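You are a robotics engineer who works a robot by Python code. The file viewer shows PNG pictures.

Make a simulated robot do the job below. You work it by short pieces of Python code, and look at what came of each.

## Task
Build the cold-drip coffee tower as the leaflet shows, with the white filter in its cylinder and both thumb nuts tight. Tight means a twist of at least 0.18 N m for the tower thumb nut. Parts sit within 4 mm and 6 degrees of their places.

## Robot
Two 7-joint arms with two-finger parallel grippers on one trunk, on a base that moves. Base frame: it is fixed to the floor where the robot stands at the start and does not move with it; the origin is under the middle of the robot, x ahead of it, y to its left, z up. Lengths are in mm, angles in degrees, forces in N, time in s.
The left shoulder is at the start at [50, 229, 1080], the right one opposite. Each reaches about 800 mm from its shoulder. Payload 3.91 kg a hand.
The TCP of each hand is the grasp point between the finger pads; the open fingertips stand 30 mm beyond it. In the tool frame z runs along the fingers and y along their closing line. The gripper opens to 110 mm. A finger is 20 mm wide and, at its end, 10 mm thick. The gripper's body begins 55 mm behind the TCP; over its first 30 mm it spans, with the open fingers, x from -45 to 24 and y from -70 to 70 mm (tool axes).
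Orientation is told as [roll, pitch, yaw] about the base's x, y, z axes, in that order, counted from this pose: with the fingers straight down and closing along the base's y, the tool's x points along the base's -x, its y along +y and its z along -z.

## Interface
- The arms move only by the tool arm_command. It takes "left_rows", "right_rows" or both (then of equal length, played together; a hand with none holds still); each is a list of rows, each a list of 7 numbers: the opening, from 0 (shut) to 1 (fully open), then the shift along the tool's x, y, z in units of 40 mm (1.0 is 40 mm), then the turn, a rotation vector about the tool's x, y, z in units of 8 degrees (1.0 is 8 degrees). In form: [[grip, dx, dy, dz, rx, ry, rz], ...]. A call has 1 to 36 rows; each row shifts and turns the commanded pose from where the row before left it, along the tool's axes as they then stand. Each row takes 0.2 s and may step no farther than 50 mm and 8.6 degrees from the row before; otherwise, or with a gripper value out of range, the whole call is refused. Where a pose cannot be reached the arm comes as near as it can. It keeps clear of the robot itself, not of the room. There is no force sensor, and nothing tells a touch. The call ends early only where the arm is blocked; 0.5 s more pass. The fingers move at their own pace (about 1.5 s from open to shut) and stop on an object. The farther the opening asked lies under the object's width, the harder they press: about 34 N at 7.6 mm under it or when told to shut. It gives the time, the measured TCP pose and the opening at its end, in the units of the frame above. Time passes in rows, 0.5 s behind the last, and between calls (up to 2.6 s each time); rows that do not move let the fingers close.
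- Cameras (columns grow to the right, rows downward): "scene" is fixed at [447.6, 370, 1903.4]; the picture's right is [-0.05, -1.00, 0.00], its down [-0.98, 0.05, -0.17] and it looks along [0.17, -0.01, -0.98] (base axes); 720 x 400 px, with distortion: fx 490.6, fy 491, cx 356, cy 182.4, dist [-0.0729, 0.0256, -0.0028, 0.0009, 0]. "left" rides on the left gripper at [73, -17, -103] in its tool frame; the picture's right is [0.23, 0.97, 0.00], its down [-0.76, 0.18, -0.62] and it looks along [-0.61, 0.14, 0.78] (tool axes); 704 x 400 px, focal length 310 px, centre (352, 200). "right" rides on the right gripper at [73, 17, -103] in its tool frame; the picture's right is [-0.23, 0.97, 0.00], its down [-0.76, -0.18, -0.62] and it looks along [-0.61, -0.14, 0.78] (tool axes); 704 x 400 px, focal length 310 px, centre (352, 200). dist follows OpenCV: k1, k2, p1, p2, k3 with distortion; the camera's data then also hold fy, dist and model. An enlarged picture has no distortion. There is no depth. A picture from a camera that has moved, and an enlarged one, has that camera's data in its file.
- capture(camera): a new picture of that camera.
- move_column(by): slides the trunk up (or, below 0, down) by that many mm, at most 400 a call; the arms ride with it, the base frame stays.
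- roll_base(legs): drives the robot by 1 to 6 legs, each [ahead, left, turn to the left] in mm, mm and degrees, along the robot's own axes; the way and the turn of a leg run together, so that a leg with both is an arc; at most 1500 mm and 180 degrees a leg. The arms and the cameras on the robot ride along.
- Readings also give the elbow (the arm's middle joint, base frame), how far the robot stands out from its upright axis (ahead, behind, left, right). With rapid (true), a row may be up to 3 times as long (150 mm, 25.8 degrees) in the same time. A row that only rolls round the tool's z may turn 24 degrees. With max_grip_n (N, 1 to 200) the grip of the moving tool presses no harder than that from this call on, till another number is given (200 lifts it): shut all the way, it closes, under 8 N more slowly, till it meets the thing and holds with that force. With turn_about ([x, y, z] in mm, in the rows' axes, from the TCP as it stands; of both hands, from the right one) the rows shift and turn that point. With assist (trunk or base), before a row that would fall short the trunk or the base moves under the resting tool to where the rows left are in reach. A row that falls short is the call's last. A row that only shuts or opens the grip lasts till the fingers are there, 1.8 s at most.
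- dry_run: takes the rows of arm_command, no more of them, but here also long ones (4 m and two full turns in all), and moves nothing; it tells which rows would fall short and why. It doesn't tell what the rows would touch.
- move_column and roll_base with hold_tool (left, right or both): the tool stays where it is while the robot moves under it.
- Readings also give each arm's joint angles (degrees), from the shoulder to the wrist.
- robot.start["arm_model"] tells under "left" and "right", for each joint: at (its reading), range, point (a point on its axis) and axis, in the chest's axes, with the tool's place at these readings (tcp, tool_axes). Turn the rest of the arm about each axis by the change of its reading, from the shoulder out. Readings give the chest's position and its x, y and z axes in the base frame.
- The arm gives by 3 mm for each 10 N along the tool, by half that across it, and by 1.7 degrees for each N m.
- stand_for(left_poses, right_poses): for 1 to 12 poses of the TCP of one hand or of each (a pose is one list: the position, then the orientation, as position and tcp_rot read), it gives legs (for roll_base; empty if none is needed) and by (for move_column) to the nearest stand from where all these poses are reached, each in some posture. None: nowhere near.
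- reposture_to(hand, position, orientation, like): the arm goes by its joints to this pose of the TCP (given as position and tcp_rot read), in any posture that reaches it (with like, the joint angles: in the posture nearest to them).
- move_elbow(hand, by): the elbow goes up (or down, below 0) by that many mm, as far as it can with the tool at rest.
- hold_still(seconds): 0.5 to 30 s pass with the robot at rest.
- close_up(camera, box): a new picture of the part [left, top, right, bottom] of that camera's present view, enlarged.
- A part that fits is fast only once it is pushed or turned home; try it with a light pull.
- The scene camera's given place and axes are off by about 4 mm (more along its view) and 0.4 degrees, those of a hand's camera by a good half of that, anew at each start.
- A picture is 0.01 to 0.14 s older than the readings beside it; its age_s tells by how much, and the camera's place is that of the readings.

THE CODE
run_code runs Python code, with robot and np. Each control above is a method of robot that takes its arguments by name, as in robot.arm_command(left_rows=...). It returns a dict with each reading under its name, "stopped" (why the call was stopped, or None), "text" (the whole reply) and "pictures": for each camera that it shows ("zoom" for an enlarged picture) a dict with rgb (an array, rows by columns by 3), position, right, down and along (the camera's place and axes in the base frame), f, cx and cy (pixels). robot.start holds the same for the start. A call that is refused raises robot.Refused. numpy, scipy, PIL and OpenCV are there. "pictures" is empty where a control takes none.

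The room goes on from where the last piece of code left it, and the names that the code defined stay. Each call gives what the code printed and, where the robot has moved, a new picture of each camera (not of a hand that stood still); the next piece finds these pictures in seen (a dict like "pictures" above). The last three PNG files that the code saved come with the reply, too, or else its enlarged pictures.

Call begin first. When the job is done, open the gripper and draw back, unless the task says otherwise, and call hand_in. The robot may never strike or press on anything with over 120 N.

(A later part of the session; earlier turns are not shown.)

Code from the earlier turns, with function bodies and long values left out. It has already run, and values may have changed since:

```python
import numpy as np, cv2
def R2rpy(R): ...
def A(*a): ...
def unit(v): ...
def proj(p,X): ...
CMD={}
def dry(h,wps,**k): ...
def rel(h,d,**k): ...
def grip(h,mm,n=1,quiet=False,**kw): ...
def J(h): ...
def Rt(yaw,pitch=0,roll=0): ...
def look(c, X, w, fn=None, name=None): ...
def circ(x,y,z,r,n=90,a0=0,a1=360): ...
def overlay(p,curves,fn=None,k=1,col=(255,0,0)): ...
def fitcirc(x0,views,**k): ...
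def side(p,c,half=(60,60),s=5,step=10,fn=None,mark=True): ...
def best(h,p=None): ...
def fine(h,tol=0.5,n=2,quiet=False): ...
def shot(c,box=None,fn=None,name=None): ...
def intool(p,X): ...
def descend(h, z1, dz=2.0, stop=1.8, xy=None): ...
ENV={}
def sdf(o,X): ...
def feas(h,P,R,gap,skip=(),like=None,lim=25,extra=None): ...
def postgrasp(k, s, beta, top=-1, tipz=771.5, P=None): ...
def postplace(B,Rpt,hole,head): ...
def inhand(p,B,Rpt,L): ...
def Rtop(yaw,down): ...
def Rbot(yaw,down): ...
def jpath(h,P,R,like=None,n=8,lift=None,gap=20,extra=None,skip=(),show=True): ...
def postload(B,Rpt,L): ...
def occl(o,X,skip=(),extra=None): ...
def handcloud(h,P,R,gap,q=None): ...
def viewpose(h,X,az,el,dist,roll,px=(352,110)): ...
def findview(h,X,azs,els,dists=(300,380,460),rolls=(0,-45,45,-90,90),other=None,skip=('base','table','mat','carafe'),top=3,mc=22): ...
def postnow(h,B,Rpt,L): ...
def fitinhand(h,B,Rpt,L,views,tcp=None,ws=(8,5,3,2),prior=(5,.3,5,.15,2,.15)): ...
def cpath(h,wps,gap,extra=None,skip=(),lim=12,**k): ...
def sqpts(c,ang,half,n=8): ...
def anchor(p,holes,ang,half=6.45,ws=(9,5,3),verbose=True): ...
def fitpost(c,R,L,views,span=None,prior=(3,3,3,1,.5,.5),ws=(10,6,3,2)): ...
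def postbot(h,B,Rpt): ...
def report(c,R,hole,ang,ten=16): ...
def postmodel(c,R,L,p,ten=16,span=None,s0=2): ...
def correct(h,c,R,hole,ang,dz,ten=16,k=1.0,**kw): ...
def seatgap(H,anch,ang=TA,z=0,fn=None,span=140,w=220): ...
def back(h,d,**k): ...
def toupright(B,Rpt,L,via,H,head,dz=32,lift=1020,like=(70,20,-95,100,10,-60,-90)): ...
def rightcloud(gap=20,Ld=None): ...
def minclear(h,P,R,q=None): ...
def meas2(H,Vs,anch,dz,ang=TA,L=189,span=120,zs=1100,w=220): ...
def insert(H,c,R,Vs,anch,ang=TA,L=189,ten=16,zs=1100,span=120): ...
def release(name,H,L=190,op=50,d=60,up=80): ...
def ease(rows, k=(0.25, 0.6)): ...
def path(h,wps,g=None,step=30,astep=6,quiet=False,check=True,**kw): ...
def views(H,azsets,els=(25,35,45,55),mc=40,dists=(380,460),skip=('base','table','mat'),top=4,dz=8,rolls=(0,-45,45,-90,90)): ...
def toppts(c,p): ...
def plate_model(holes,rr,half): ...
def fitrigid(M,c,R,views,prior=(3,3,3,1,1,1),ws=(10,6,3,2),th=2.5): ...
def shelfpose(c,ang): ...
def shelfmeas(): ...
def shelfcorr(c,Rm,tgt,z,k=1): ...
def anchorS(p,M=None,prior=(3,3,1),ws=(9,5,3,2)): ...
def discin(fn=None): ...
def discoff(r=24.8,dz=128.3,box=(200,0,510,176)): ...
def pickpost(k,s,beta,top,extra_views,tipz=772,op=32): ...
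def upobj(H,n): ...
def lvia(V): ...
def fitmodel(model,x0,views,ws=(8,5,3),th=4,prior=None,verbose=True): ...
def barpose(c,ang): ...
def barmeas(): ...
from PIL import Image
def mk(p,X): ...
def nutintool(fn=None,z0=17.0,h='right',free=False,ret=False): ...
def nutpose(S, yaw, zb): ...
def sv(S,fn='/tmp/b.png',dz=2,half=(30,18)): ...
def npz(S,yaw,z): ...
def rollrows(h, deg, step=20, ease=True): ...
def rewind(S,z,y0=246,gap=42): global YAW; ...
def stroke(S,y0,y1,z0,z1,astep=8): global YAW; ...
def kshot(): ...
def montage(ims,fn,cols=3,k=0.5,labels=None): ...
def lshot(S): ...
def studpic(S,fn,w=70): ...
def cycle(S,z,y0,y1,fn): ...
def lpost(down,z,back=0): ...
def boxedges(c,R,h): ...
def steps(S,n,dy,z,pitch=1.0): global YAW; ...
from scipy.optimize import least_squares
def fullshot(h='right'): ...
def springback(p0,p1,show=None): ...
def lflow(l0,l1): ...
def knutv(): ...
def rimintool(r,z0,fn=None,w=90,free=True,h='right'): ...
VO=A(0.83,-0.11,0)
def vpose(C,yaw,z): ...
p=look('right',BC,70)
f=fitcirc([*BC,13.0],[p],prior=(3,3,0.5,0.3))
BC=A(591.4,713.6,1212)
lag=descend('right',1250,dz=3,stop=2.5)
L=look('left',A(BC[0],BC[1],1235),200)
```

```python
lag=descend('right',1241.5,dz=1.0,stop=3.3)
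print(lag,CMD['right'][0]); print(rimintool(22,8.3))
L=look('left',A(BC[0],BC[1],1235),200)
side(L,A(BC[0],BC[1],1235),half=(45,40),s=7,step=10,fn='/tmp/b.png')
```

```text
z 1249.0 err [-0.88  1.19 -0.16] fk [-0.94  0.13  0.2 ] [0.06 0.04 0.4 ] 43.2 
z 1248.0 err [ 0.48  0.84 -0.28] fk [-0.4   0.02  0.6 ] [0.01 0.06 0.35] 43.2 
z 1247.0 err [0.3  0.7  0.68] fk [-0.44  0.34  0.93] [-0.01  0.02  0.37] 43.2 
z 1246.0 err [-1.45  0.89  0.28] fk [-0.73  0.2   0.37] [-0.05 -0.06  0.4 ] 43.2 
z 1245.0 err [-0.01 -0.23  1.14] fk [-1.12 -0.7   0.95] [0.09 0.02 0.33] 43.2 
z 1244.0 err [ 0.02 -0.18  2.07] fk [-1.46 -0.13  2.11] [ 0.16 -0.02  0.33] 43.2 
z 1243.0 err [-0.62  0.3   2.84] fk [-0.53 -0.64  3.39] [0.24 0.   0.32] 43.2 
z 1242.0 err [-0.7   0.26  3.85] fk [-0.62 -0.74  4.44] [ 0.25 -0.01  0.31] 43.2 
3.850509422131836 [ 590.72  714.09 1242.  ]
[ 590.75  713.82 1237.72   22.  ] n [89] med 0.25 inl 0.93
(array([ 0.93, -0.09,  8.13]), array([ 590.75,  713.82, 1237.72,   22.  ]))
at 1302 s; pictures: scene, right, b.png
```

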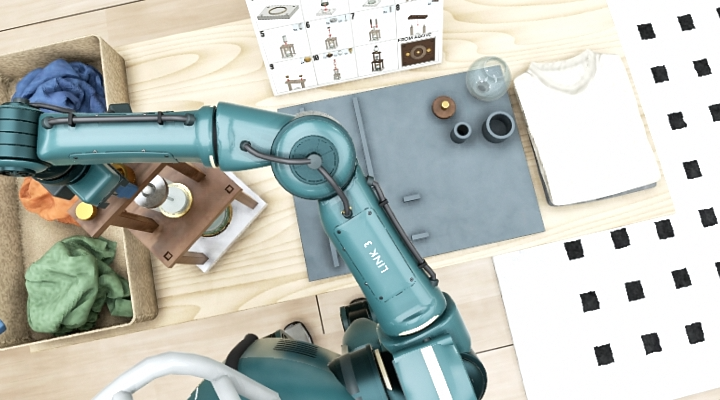

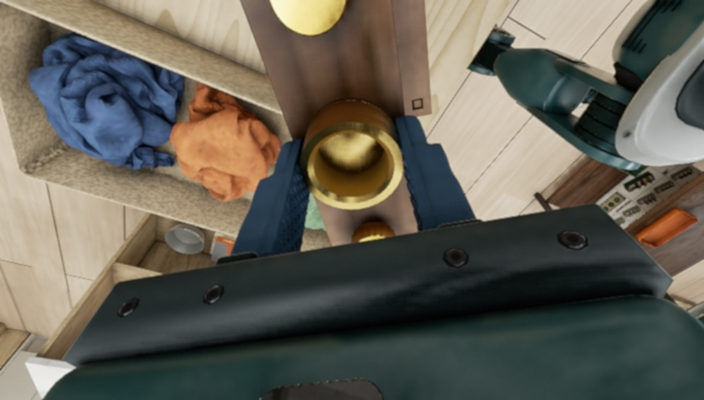

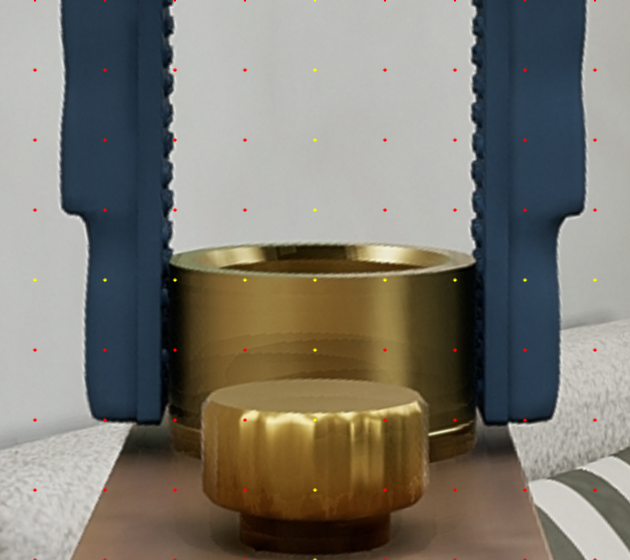

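```python
rel('right',(0,0,3.5)); grip('right',66); rel('right',(0,0,45),step=10)
fine('right')
p=look('right',A(BC[0],BC[1],1238),90)
f=fitcirc([BC[0],BC[1],1238,22.0],[p],prior=(3,3,3,0.02)); print(f)
f2=fitcirc([f[0],f[1],f[2],18.3],[p],prior=(.1,.1,.1,3)); print(f2)
overlay(p,[circ(*f),circ(*f2),circ(f[0],f[1],f[2]-2,16),circ(f[0],f[1],f[2]-22,16)],fn='/tmp/a.png')
ENV['valveT']=('cyl',BC[0],BC[1],1212,1238,22)
L=look('left',A(BC[0],BC[1],1235),200)
side(L,A(BC[0],BC[1],1235),half=(45,40),s=7,step=10,fn='/tmp/b.png')
m=robot.start['arm_model']['right']; print(m['range'])
```

```text
right t 1302.3 p [ 590.4  714.3 1245.2] rpy [-0.1, -0.2, 136.8] gap 43.2 err [-0.32  0.21 -0.3 ] [0.21 0.08 0.3 ]  
right t 1303.1 p [ 590.5  714.4 1245.2] rpy [0.0, -0.2, 136.8] gap 66.3 err [-0.22  0.31 -0.3 ] [0.14 0.15 0.3 ]  
right t 1304.6 p [ 591.6  714.5 1290.9] rpy [0.0, -0.2, 136.7] gap 66.3 err [0.88 0.41 0.4 ] [0.14 0.15 0.2 ]  
fine right [ 590.38  713.79 1290.24] [ -0.11   0.01 136.38] err [-0.34 -0.3  -0.26] [ 0.08 -0.09 -0.12]
[ 590.92  713.83 1237.5    22.  ] n [90] med 0.22 inl 1.0
[ 590.92  713.83 1237.5    22.  ]
[ 590.93  713.82 1237.5    18.4 ] n [88] med 0.22 inl 1.0
[ 590.93  713.82 1237.5    18.4 ]
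[[-66.0, 170.0], [-23.0, 147.0], [-147.0, 147.0], [2.0, 144.0], [-164.0, 164.0], [-115.0, 115.0], [-172.0, 172.0]]
at 1306 s; pictures: scene, right, a.png, b.png
```

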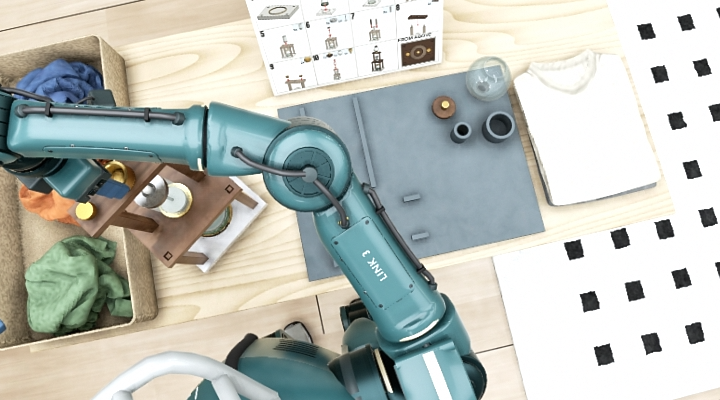

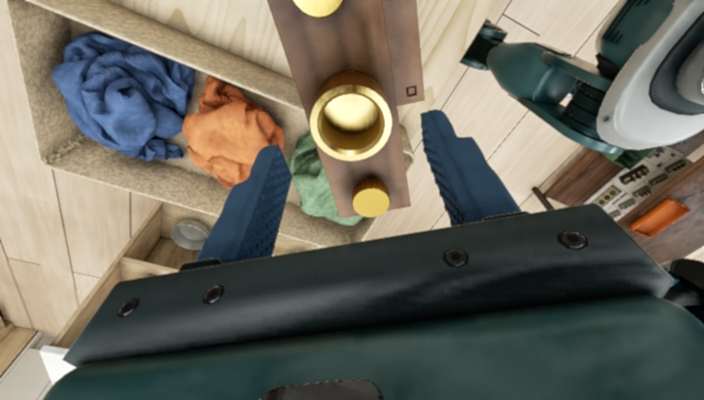

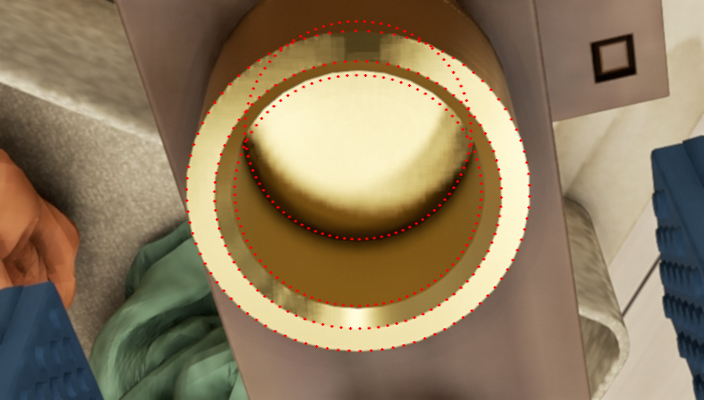

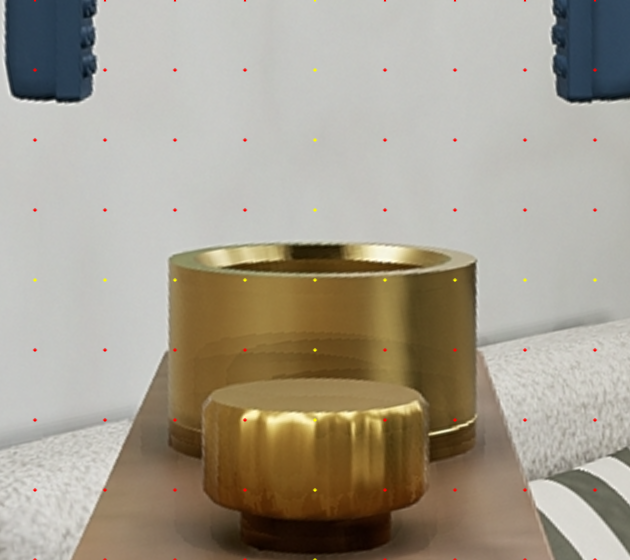

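```python
CC=A(590.9,713.8,1238)
GC=A(867,57,906)
for tilt in (30,45):
    for yaw in (-22,0):
        R=Rt(yaw,-tilt,0)
        print('pick',tilt,yaw); feas('right',A(GC[0],GC[1],894)-R[:,2]*20,R,76,skip=('globe','globe1'),like=A(69,68,-105,73,93,-54,23),lim=40)
    for yaw in (20,58,100):
        R=Rt(yaw,-tilt,0)
        for z in (1340,1385):
            print('place',tilt,yaw,z); feas('right',A(CC[0],CC[1],z)-R[:,2]*20,R,56,like=A(113.9,4,-89,64,110,-80,0),lim=40)
```

```text
pick 30 -22
right [857.73  60.75 911.32] q [  70.   71. -101.   71.   64.  -39.   59.] e 0.0 []
pick 30 0
right [857.    57.   911.32] q [  69.   73. -102.   68.   86.  -30.   19.] e 0.0 []
place 30 20 1340
right [ 581.5   710.38 1357.32] q [137.  -4. -96.  77. 108. -85.  77.] e 0.0 []
place 30 20 1385
right [ 581.5   710.38 1402.32] q [140.  -5. -95.  69. 111. -90.  71.] e 0.0 []
place 30 58 1340
right [ 585.6   705.32 1357.32] q [127.   7. -88.  84. 107. -76.  41.] e 0.0 []
place 30 58 1385
right [ 585.6   705.32 1402.32] q [131.   5. -86.  76. 111. -81.  37.] e 0.0 []
place 30 100 1340
right [ 592.64  703.95 1357.32] q [116.   9. -78.  76. 117. -81.  -9.] e 0.0 []
place 30 100 1385
right [ 592.64  703.95 1402.32] q [120.   6. -76.  67. 119. -86. -11.] e 0.0 []
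pick 45 -22
right [853.89  62.3  908.14] q [ 57.  73. -91.  79.  28. -37.  90.] e 0.0 []
pick 45 0
right [852.86  57.   908.14] q [ 51.  77. -86.  75.  45. -15.  55.] e 0.1 []
place 45 20 1340
right [ 577.61  708.96 1354.14] q [135.  -2. -93.  89.  90. -85.  89.] e 0.0 []
place 45 20 1385
right [ 577.61  708.96 1399.14] q [140.  -2. -93.  83.  96. -86.  83.] e 0.0 []
place 45 58 1340
right [ 583.41  701.81 1354.14] q [123.  14. -84. 100.  89. -68.  54.] e 0.0 []
place 45 58 1385
right [ 583.41  701.81 1399.14] q [128.  13. -84.  93.  96. -70.  48.] e 0.0 []
place 45 100 1340
right [ 593.36  699.87 1354.14] q [109.  18. -75.  88. 114. -66.  -7.] e 0.0 []
place 45 100 1385
right [ 593.36  699.87 1399.14] q [113.  15. -72.  81. 117. -71.  -8.] e 0.0 []
at 1306 s; pictures: none, as the robot has not moved
```

```python
grip('right',90)
cpath('right',[(A(620,660,1320),Rt(120,0,0)),(A(690,500,1290),Rt(80,-10,0)),(A(720,280,1080),Rt(10,-25,0)),(A(812,110,950),Rt(-45,-30,0))],90)
GB2=look('right',A(867,57,880),150,fn='/tmp/a.png'); GB2f=shot('right')
cpath('right',[(A(800,50,930),Rt(0,-38,0))],90)
GB3=look('right',A(867,57,880),150,fn='/tmp/b.png'); GB3f=shot('right')
```

```text
right t 1306.8 p [ 589.9  713.7 1290.4] rpy [0.0, 0.0, 136.4] gap 90.3 err [-0.82 -0.39 -0.1 ] [ 0.   0.  -0.1]  
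clear []
right t 1314.1 p [812.  111.1 951.4] rpy [-0.1, -30.0, -44.9] gap 90.3 err [0.  1.1 1.4] [-0.06  0.06  0.05]  
clear [(21.6, 'globe', 'finger'), (26.2, 'globe1', 'finger')]
right t 1316.4 p [802.6  48.1 931.5] rpy [-0.4, -38.2, 0.2] gap 90.3 err [ 2.6 -1.9  1.5] [-0.31 -0.2  -0.05]
at 1316 s; pictures: scene, right, a.png, b.png
```

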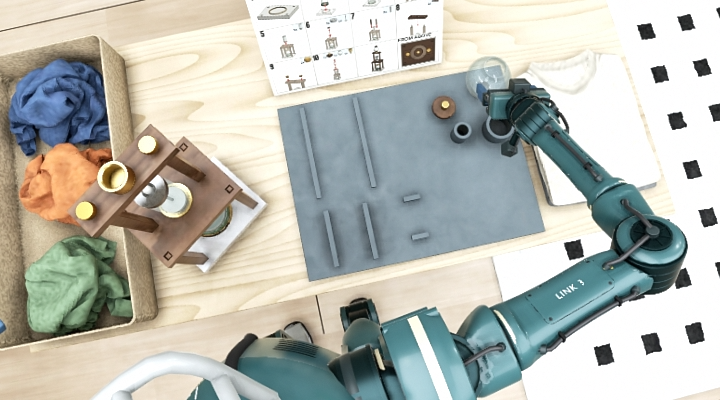

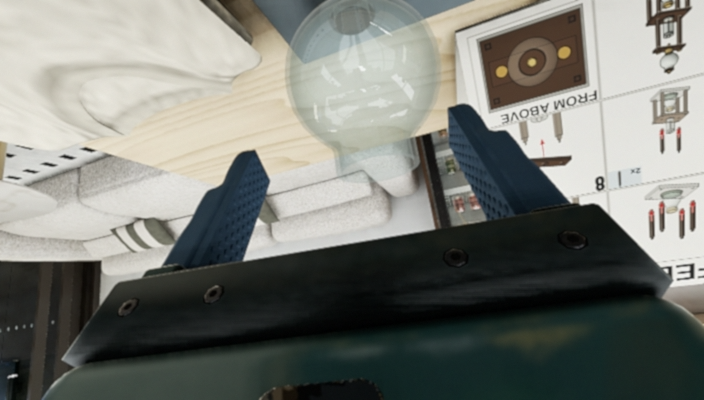

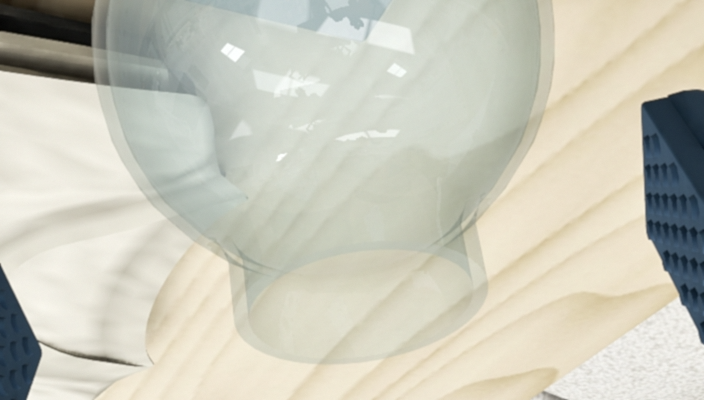

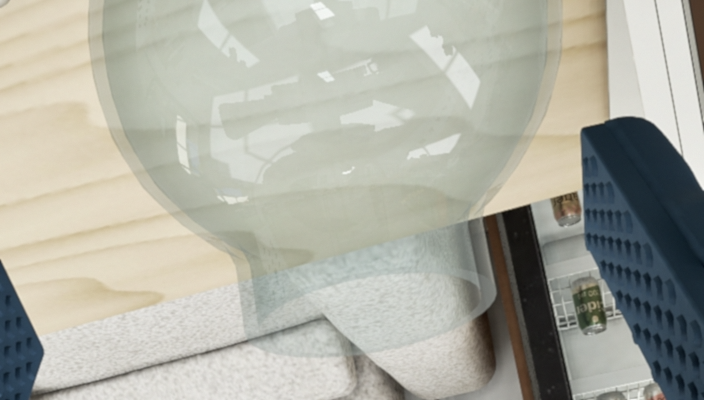

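```python
def rimfit(obs,x0):
    def res(x):
        r=[]
        for p,uvs in obs:
            C=proj(p,circ(x[0],x[1],x[2],x[3],n=1440)) if False else np.array(proj(p,circ(x[0],x[1],x[2],x[3],n=720)))
            for uv in uvs:
                d=np.linalg.norm(C-uv,axis=1); i=d.argmin(); a=C[i-1]; b=C[(i+1)%len(C)]
                t=(b-a)/np.linalg.norm(b-a); r.append((uv[0]-C[i][0])*t[1]-(uv[1]-C[i][1])*t[0])
        return r
    s=least_squares(res,x0,diff_step=1e-5); return s.x,np.round(s.fun,1)
o2=[(237,330),(262,354),(330,363),(400,353),(465,322),(487,287),(470,258),(420,244),(350,247)]
o3=[(246,330),(270,352),(330,358),(470,322),(496,290),(470,268)]
x,r=rimfit([(GB2,np.array(o2,float)),(GB3,np.array(o3,float))],[867,57,905,25]); print(x,r)
def sph(p,c,r,n=120):
    v=c-p['position']; d=np.linalg.norm(v); v=v/d; a=unit(np.cross(v,A(0,0,1))); b=np.cross(v,a)
    t=np.linspace(0,2*np.pi,n); cc=c-v*r*r/d; rr=r*np.sqrt(1-r*r/d/d)
    return cc+rr*(np.cos(t)[:,None]*a+np.sin(t)[:,None]*b)
for p,fn in ((GB2,'/tmp/a.png'),(GB3,'/tmp/b.png')):
    overlay(p,[circ(*x),circ(x[0],x[1],x[2]-22,x[3],n=40),sph(p,A(x[0],x[1],838),50)],fn=fn)
side(GB3f,A(x[0],x[1],850),half=(70,80),s=4,step=10,fn='/tmp/c.png')
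```

```text
[864.78  57.1  907.13  25.71] [ 0.5 -1.7  1.1  1.1  0.8 -0.3 -1.2  1.2  2.5 -0.2  0.2 -0.9 -0.7  0.5 -2.7]
at 1316 s; pictures: a.png, b.png, c.png
```

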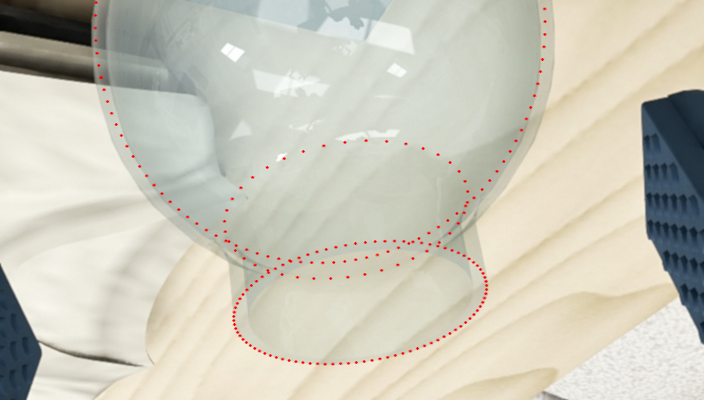

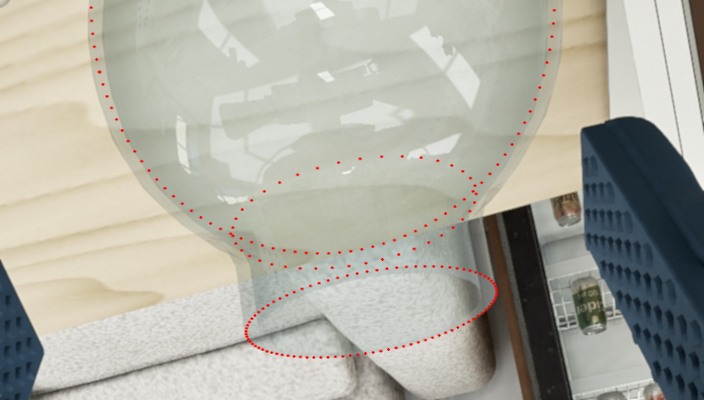

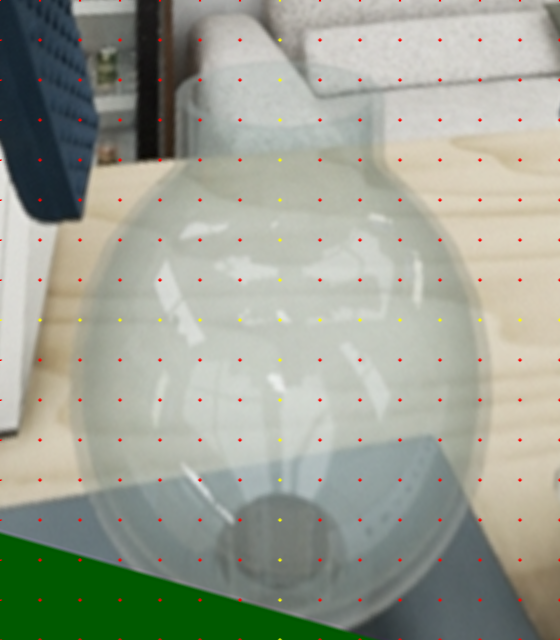

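```python
GC=A(865,57.1,907)
ENV['globe']=('cyl',865,57,800,880,52); ENV['globe1']=('cyl',865,57,768,907,26)
GY=-15
def gpose(C,yaw,ztop,back=0,tx=4.0,dz=-11.5):
    R=Rt(yaw,-30,0); hd=A(np.cos(np.radians(yaw)),np.sin(np.radians(yaw)),0)
    tip=A(C[0],C[1],ztop+dz)+hd*tx
    return tip-R[:,2]*(29.5+back),R
cpath('right',[gpose(GC,GY,907,45),gpose(GC,GY,907,22)],90,skip=('globe1',),lim=8,step=15)
grip('right',76)
fine('right')
GB4=look('right',A(865,57,895),110)
overlay(GB4,[circ(*GC,25.8),circ(GC[0],GC[1],889,25.8,n=40)],fn='/tmp/a.png')
Image.fromarray(GB4['rgb']).save('/tmp/b.png')
```

```text
clear [(29.3, 'globe', 'finger')]
right t 1318.3 p [843.5  61.  941.5] rpy [-0.2, -30.0, -14.9] gap 90.3 err [-0.49 -1.73  1.4 ] [-0.17  0.04 -0.  ]  
right t 1318.8 p [844.9  60.3 941.6] rpy [-0.2, -30.0, -14.9] gap 76.3 err [ 0.91 -2.43  1.5 ] [-0.17  0.04 -0.  ]  
fine right [844.12  63.64 940.08] [  0.29 -30.   -15.21] err [ 0.13  0.91 -0.02] [ 0.24 -0.07 -0.07]
at 1320 s; pictures: scene, right, a.png, b.png
```

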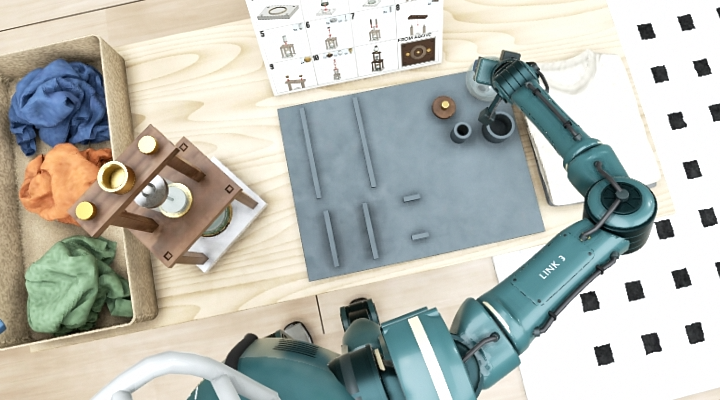

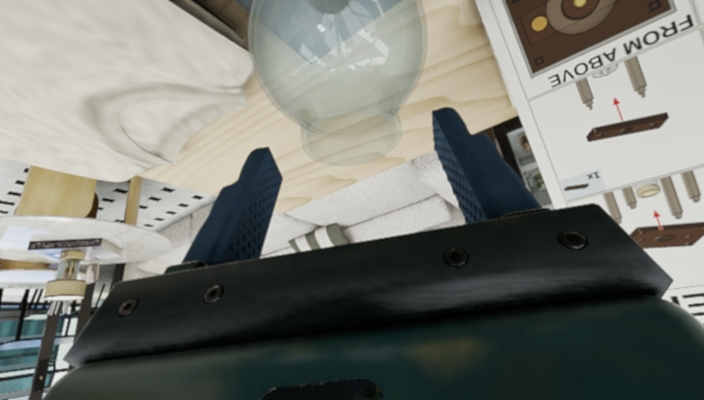

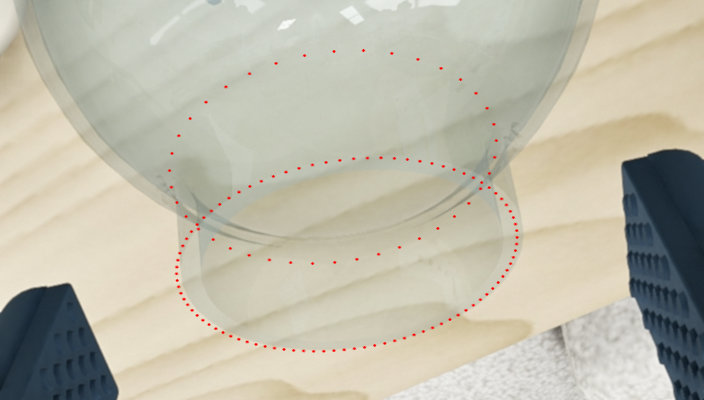

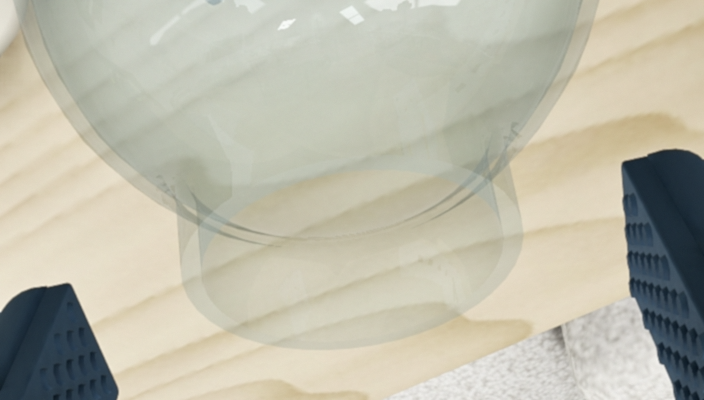

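```python
o4=[(181,275),(200,315),(250,340),(320,350),(400,340),(470,310),(515,265),(523,235),(505,192)]
x,r=rimfit([(GB2,np.array(o2,float)),(GB3,np.array(o3,float)),(GB4,np.array(o4,float))],[865,57,907,25.8]); print(x,r)
GC=A(x[0]+0.1,x[1]+0.2,x[2])
path('right',[gpose(GC,GY,907,0)],step=6)
fine('right')
GB5=look('right',A(865,57,895),110)
overlay(GB5,[circ(*GC,25.8),circ(GC[0],GC[1],889,25.8,n=40)],fn='/tmp/a.png')
print(intool(GB5,GC))
```

```text
[864.51  57.8  907.39  25.76] [-0.1 -2.3  0.8  1.1  1.4  1.5  0.6  2.5  3.4 -3.2 -0.4 -0.5  1.2  4.6 -1.7  1.8  0.1  1.5  0.8 -0.3 -0.8 -1.7 -2.2 -3.7]
right t 1321.5 p [853.6  61.2 921. ] rpy [0.3, -30.0, -15.3] gap 76.3 err [-0.63  0.42 -0.05] [ 0.25 -0.07 -0.15]  
fine right [855.32  59.93 921.23] [ -0.05 -30.15 -14.77] err [ 1.09 -0.85  0.18] [-0.08 -0.13  0.21]
[-1.24  0.52 16.72]
at 1323 s; pictures: scene, right, a.png
```

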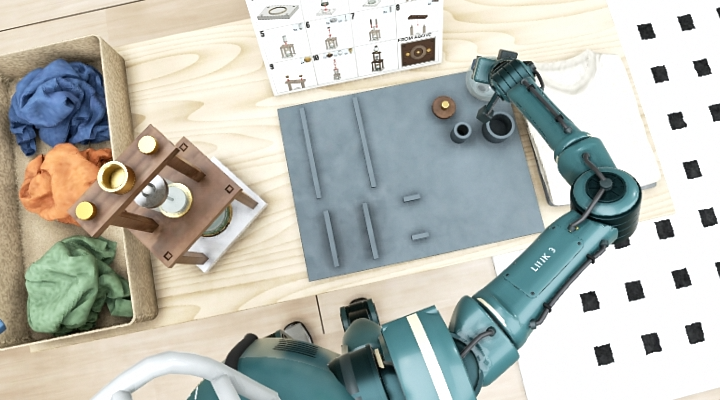

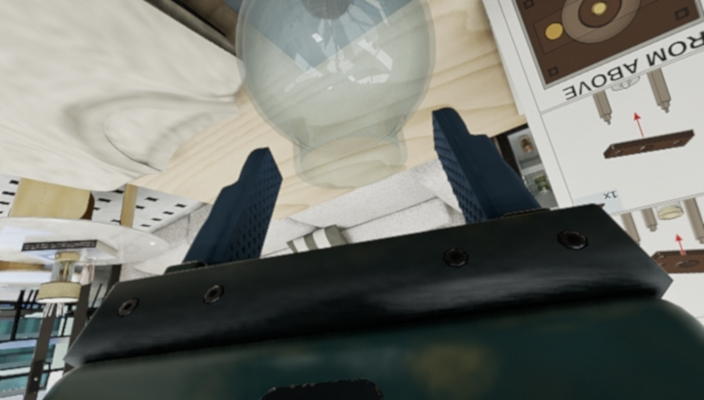

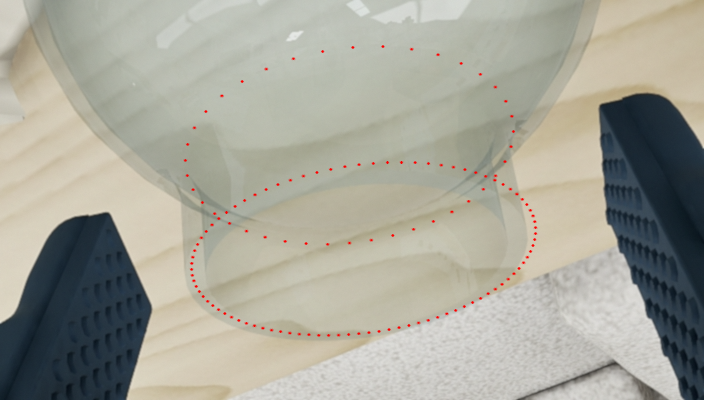

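```python
rel('right',(-0.2,-0.7,0.6),step=3)
grip('right',58)
g0=shot('right')
grip('right',0,n=4,max_grip_n=10)
grip('right',0,n=3,max_grip_n=200)
def gshot():
    return robot.close_up(camera='right',box=[200,0,552,200])['pictures']['zoom']['rgb']
g1=gshot(); Image.fromarray(g1).save('/tmp/a.png')
GPICK=best('right'); print(GPICK[0],R2rpy(GPICK[1]))
```

```text
right t 1323.5 p [855.4  60.  920.7] rpy [-0.1, -30.1, -14.8] gap 76.3 err [ 1.37 -0.08 -0.95] [-0.11 -0.07  0.15]  
right t 1324.5 p [854.6  59.8 920. ] rpy [-0.1, -30.1, -14.8] gap 58.4 err [ 0.57 -0.28 -1.65] [-0.11 -0.07  0.15]  
right t 1326.1 p [854.6  59.8 920. ] rpy [-0.1, -30.1, -14.8] gap 50.8 err [ 0.57 -0.28 -1.65] [-0.11 -0.07  0.15]  
right t 1326.8 p [854.6  59.8 920. ] rpy [0.0, -30.1, -14.8] gap 50.3 err [ 0.57 -0.28 -1.65] [-0.03 -0.1   0.2 ]  
[854.38  60.92 920.2 ] [  0.13 -30.13 -14.86]
at 1327 s; pictures: scene, right, a.png
```

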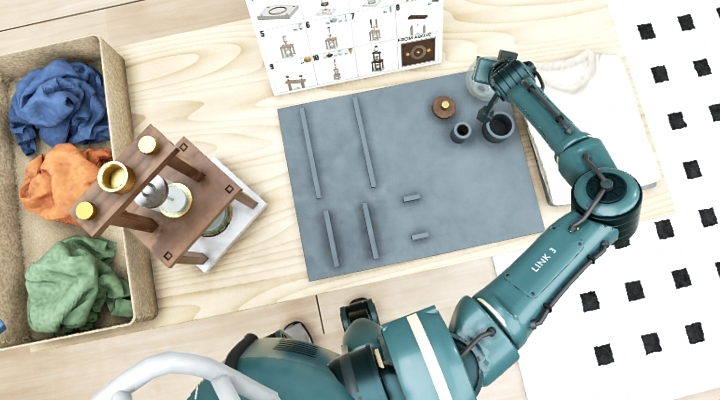

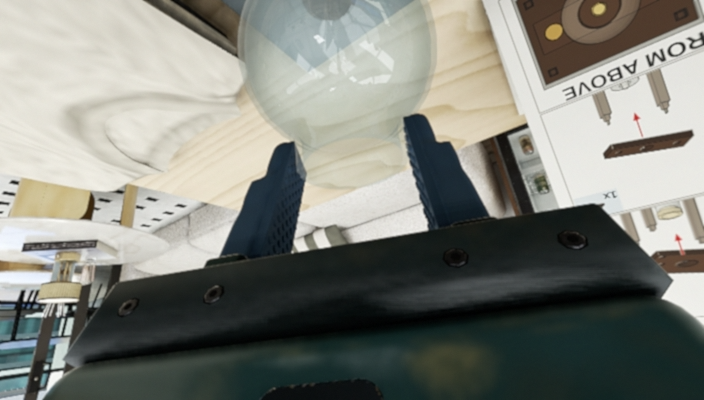

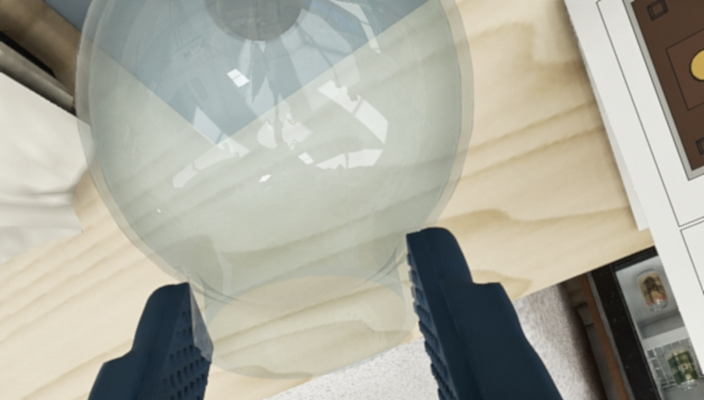

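```python
rel('right',(0,0,10),step=4); robot.hold_still(seconds=3)
g2=gshot()
rel('right',(0,0,8),step=4); robot.hold_still(seconds=2)
g3=gshot()
Image.fromarray(np.vstack([g1,g2,g3])).save('/tmp/a.png')
```

```text
right t 1327.8 p [854.4  59.6 931.9] rpy [0.1, -30.0, -14.8] gap 50.3 err [ 0.37 -0.48  0.25] [ 0.08 -0.02  0.25]  
right t 1331.5 p [855.3  59.  939.1] rpy [0.1, -30.0, -14.8] gap 50.3 err [ 1.27 -1.08 -0.55] [ 0.08 -0.02  0.25]
at 1334 s; pictures: scene, right, a.png
```

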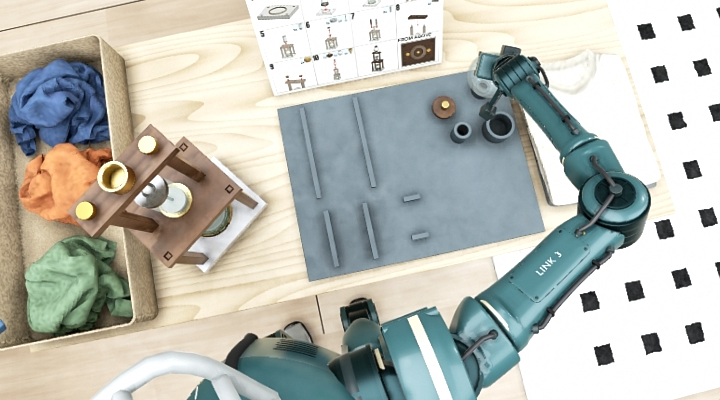

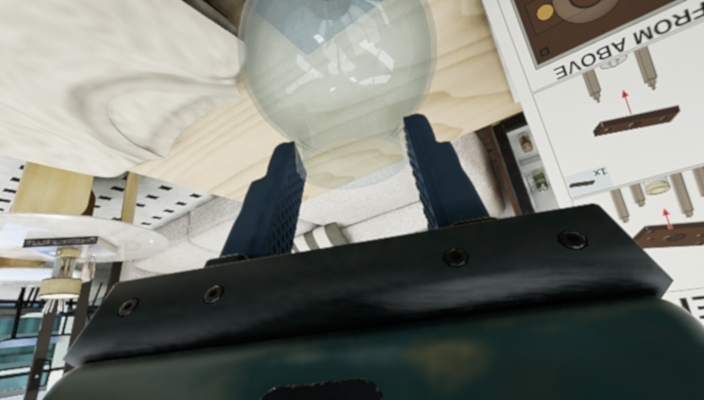

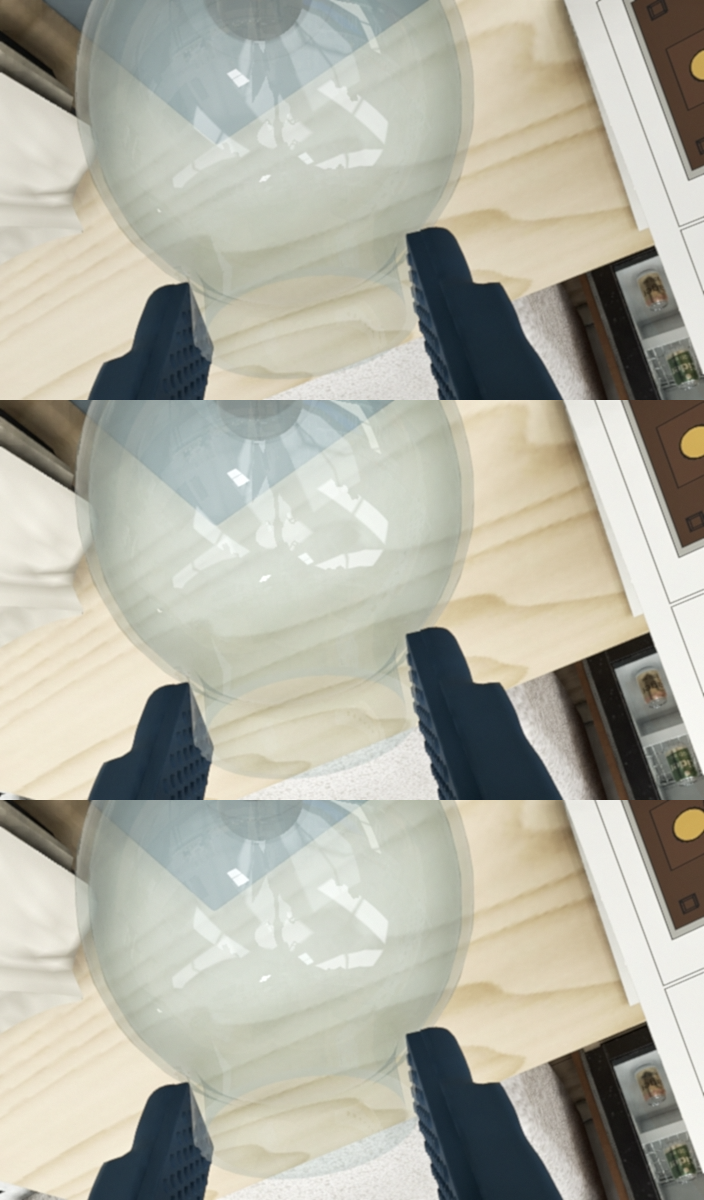

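```python
rel('right',(0,0,25),step=6); robot.hold_still(seconds=1)
rel('right',(0,0,60),step=12)
ENV.pop('globe',None); ENV['globe1']=('cyl',865,57,768,795,24)
GOFF=A(10.6,0.0)
def gp(C,yaw,z):
    R=Rt(yaw,-30.1,0); hd=A(np.cos(np.radians(yaw)),np.sin(np.radians(yaw)),0); lf=A(-hd[1],hd[0],0)
    return A(C[0],C[1],z)-hd*GOFF[0]-lf*GOFF[1],R
W=[gp((800,130),-5,1090),gp((740,290),15,1230),gp((690,480),35,1400),gp((640,610),50,1408)]
print(dry('right',W))
g4=gshot(); Image.fromarray(np.vstack([g1,g4])).save('/tmp/a.png')
```

```text
right t 1334.9 p [853.3  60.4 965.3] rpy [0.1, -30.0, -14.8] gap 50.3 err [-0.73  0.32  0.65] [ 0.08 -0.02  0.25]  
right t 1337.5 p [ 853.1   60.1 1026.1] rpy [0.2, -30.1, -14.8] gap 50.3 err [-0.93  0.02  1.45] [ 0.14 -0.14  0.3 ]  
every row is in reach
{'stopped': None, 'text': 'every row is in reach', 'every row is in reach': '', 'pictures': {}}
at 1338 s; pictures: scene, right, a.png
```

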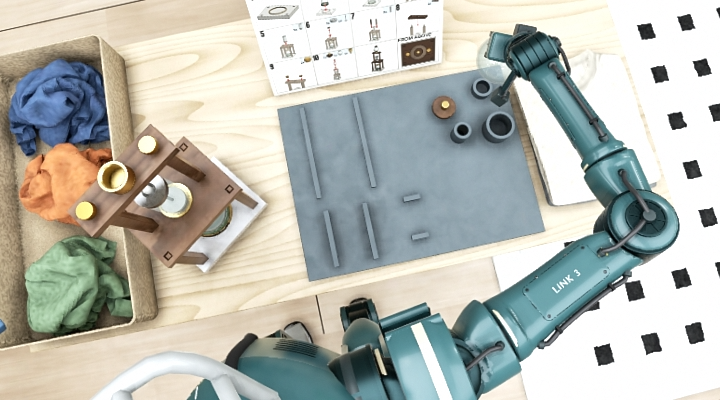

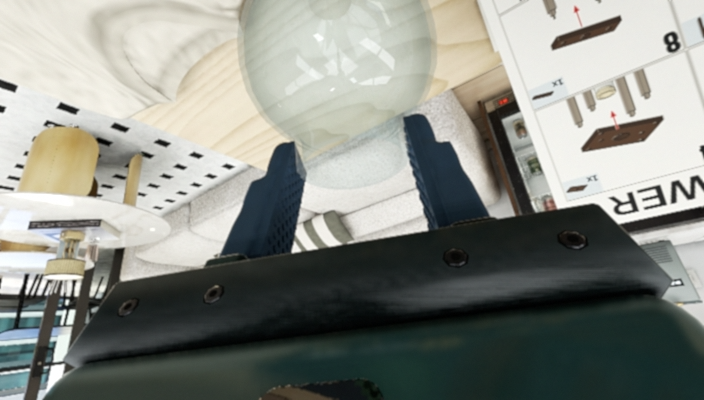

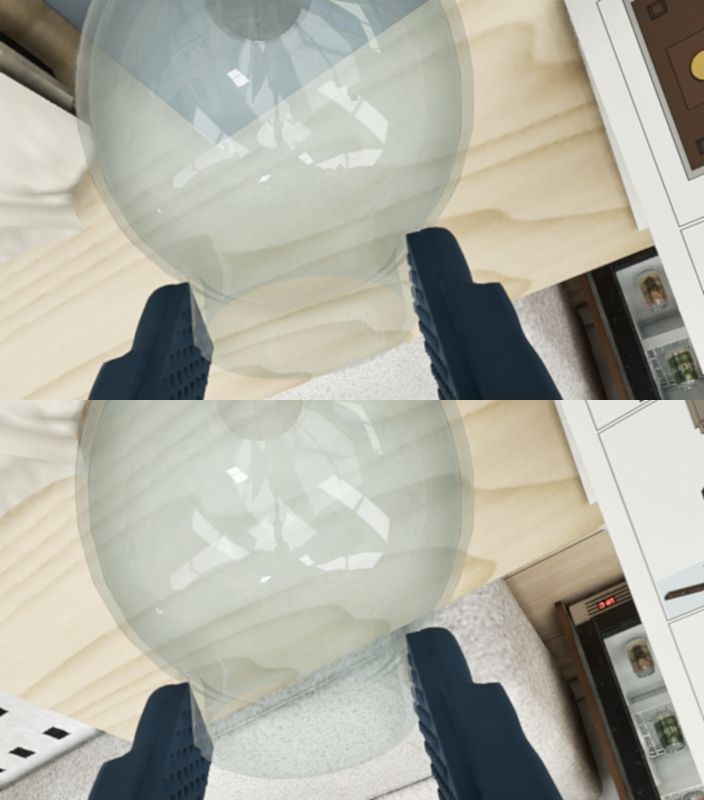

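```python
cpath('right',W,52,step=16)
J('right')
g4=gshot(); Image.fromarray(np.vstack([g1,g4])).save('/tmp/a.png')
L=shot('left',fn='/tmp/b.png')
```

```text
clear []
right t 1348.4 p [ 630.9  601.9 1408.4] rpy [0.1, -30.1, 50.4] gap 50.3 err [-2.29  0.02  0.4 ] [0.06 0.07 0.45]  
right [127.4, 22.4, -81.2, 88.9, 106.3, -88.5, 40.0] elbow [573.4, 249.7, 1453.6] chest [205.8, 480.2, 1272.3]
at 1348 s; pictures: scene, right, a.png, b.png
```

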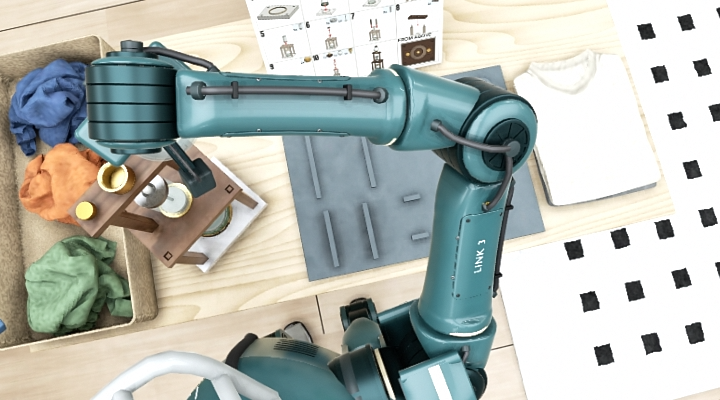

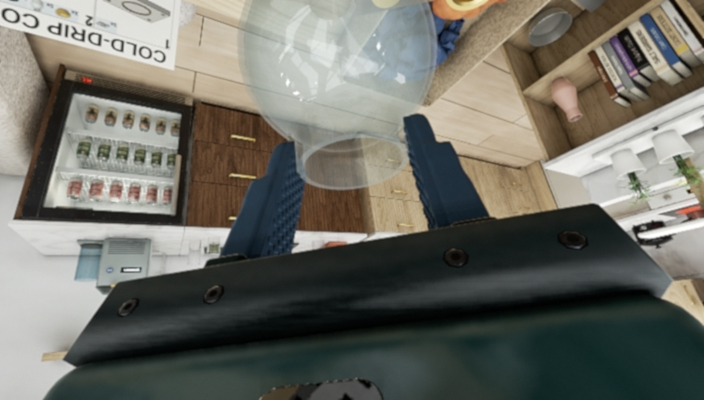

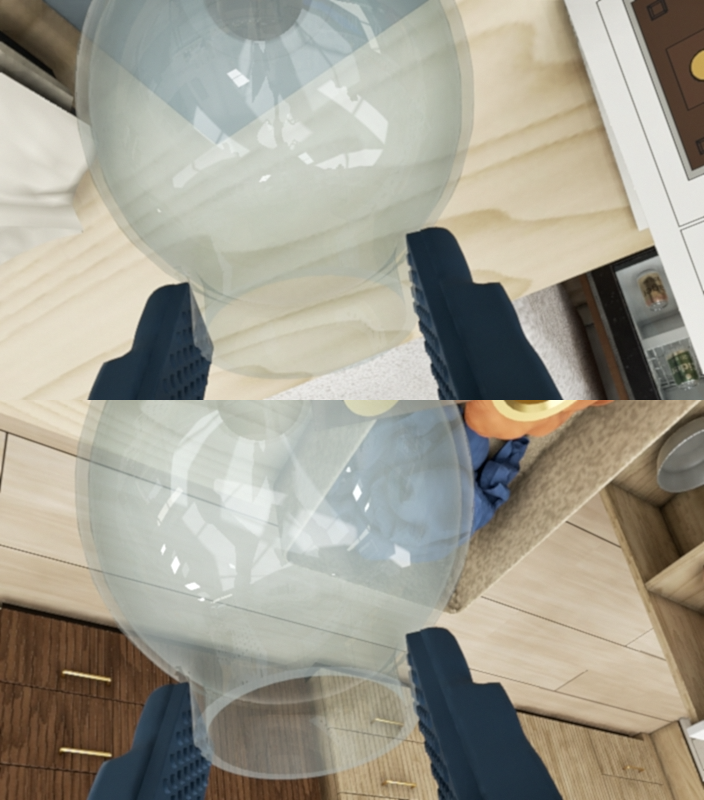

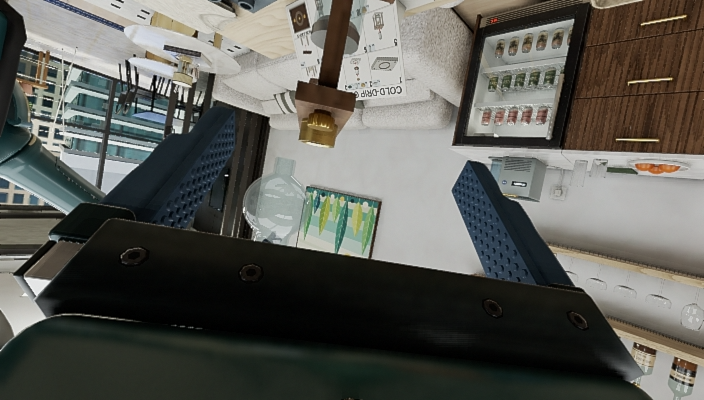

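```python
cpath('right',[gp(CC,46.5,1406)],52,step=12)
fine('right')
def gview(fn,zc=1270,half=(55,65),w=260,s=6):
    L=look('left',A(CC[0],CC[1],zc),w)
    side(L,A(CC[0],CC[1],zc),half=half,s=s,step=10,fn=fn)
    return L
L=gview('/tmp/a.png',1285,(60,70),280)
L=gview('/tmp/b.png',1248,(35,30),120,10)
```

```text
clear []
right t 1350.9 p [ 581.4  704.8 1405.9] rpy [-0.2, -30.1, 47.0] gap 50.3 err [-2.2  -1.31 -0.1 ] [-0.12 -0.13  0.4 ]  
fine right [ 583.75  706.13 1405.54] [ -0.12 -30.02  46.52] err [ 0.14  0.02 -0.46] [-0.13 -0.02 -0.05]
at 1352 s; pictures: scene, right, a.png, b.png
```

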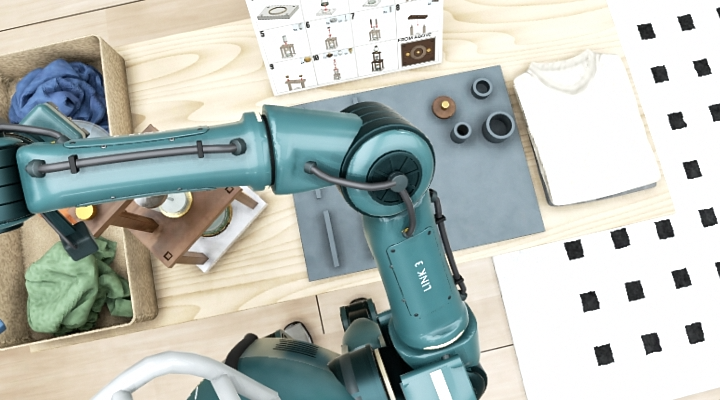

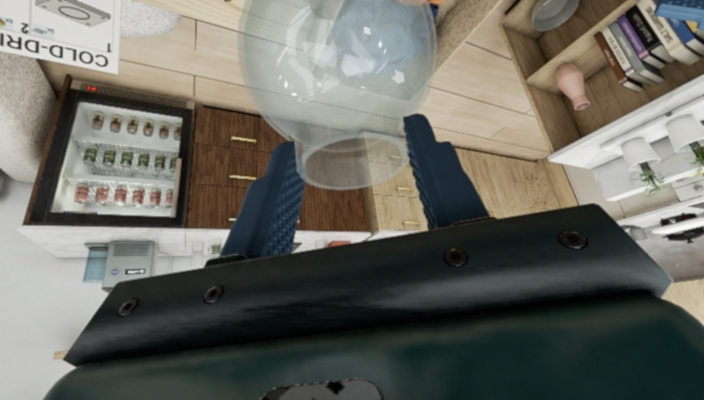

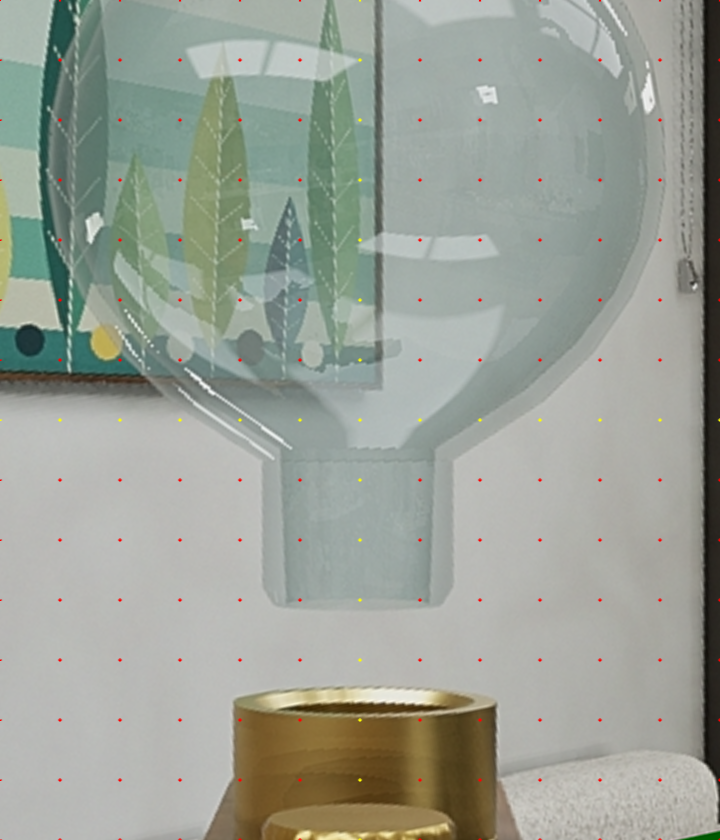

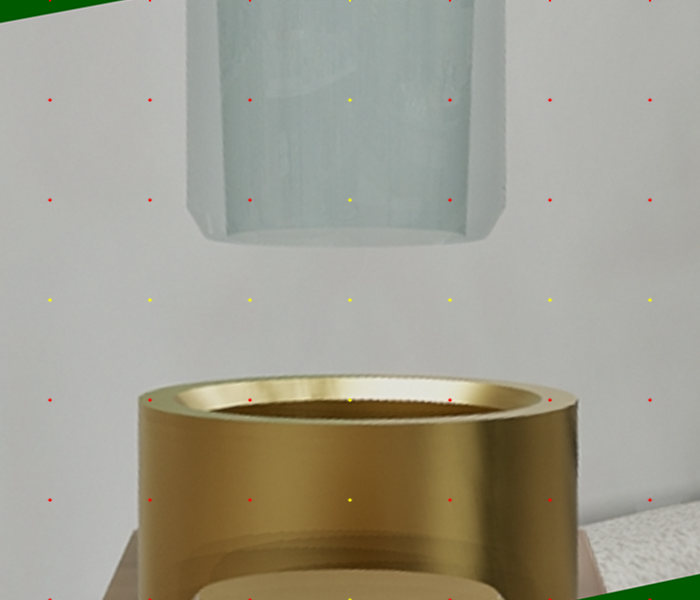

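```python
GOFF=A(11.7,0)
path('right',[gp(CC,46.5,1392)],step=5)
fine('right')
L=gview('/tmp/b.png',1242,(35,30),120,10)
```

```text
right t 1353.0 p [ 583.3  705.6 1392.6] rpy [-0.3, -30.2, 46.5] gap 50.3 err [0.45 0.29 0.6 ] [-0.11 -0.26 -0.15]  
fine right [ 583.56  705.43 1391.77] [ -0.05 -30.02  46.47] err [ 0.71  0.12 -0.23] [-0.09  0.02 -0.05]
at 1355 s; pictures: scene, right, b.png
```

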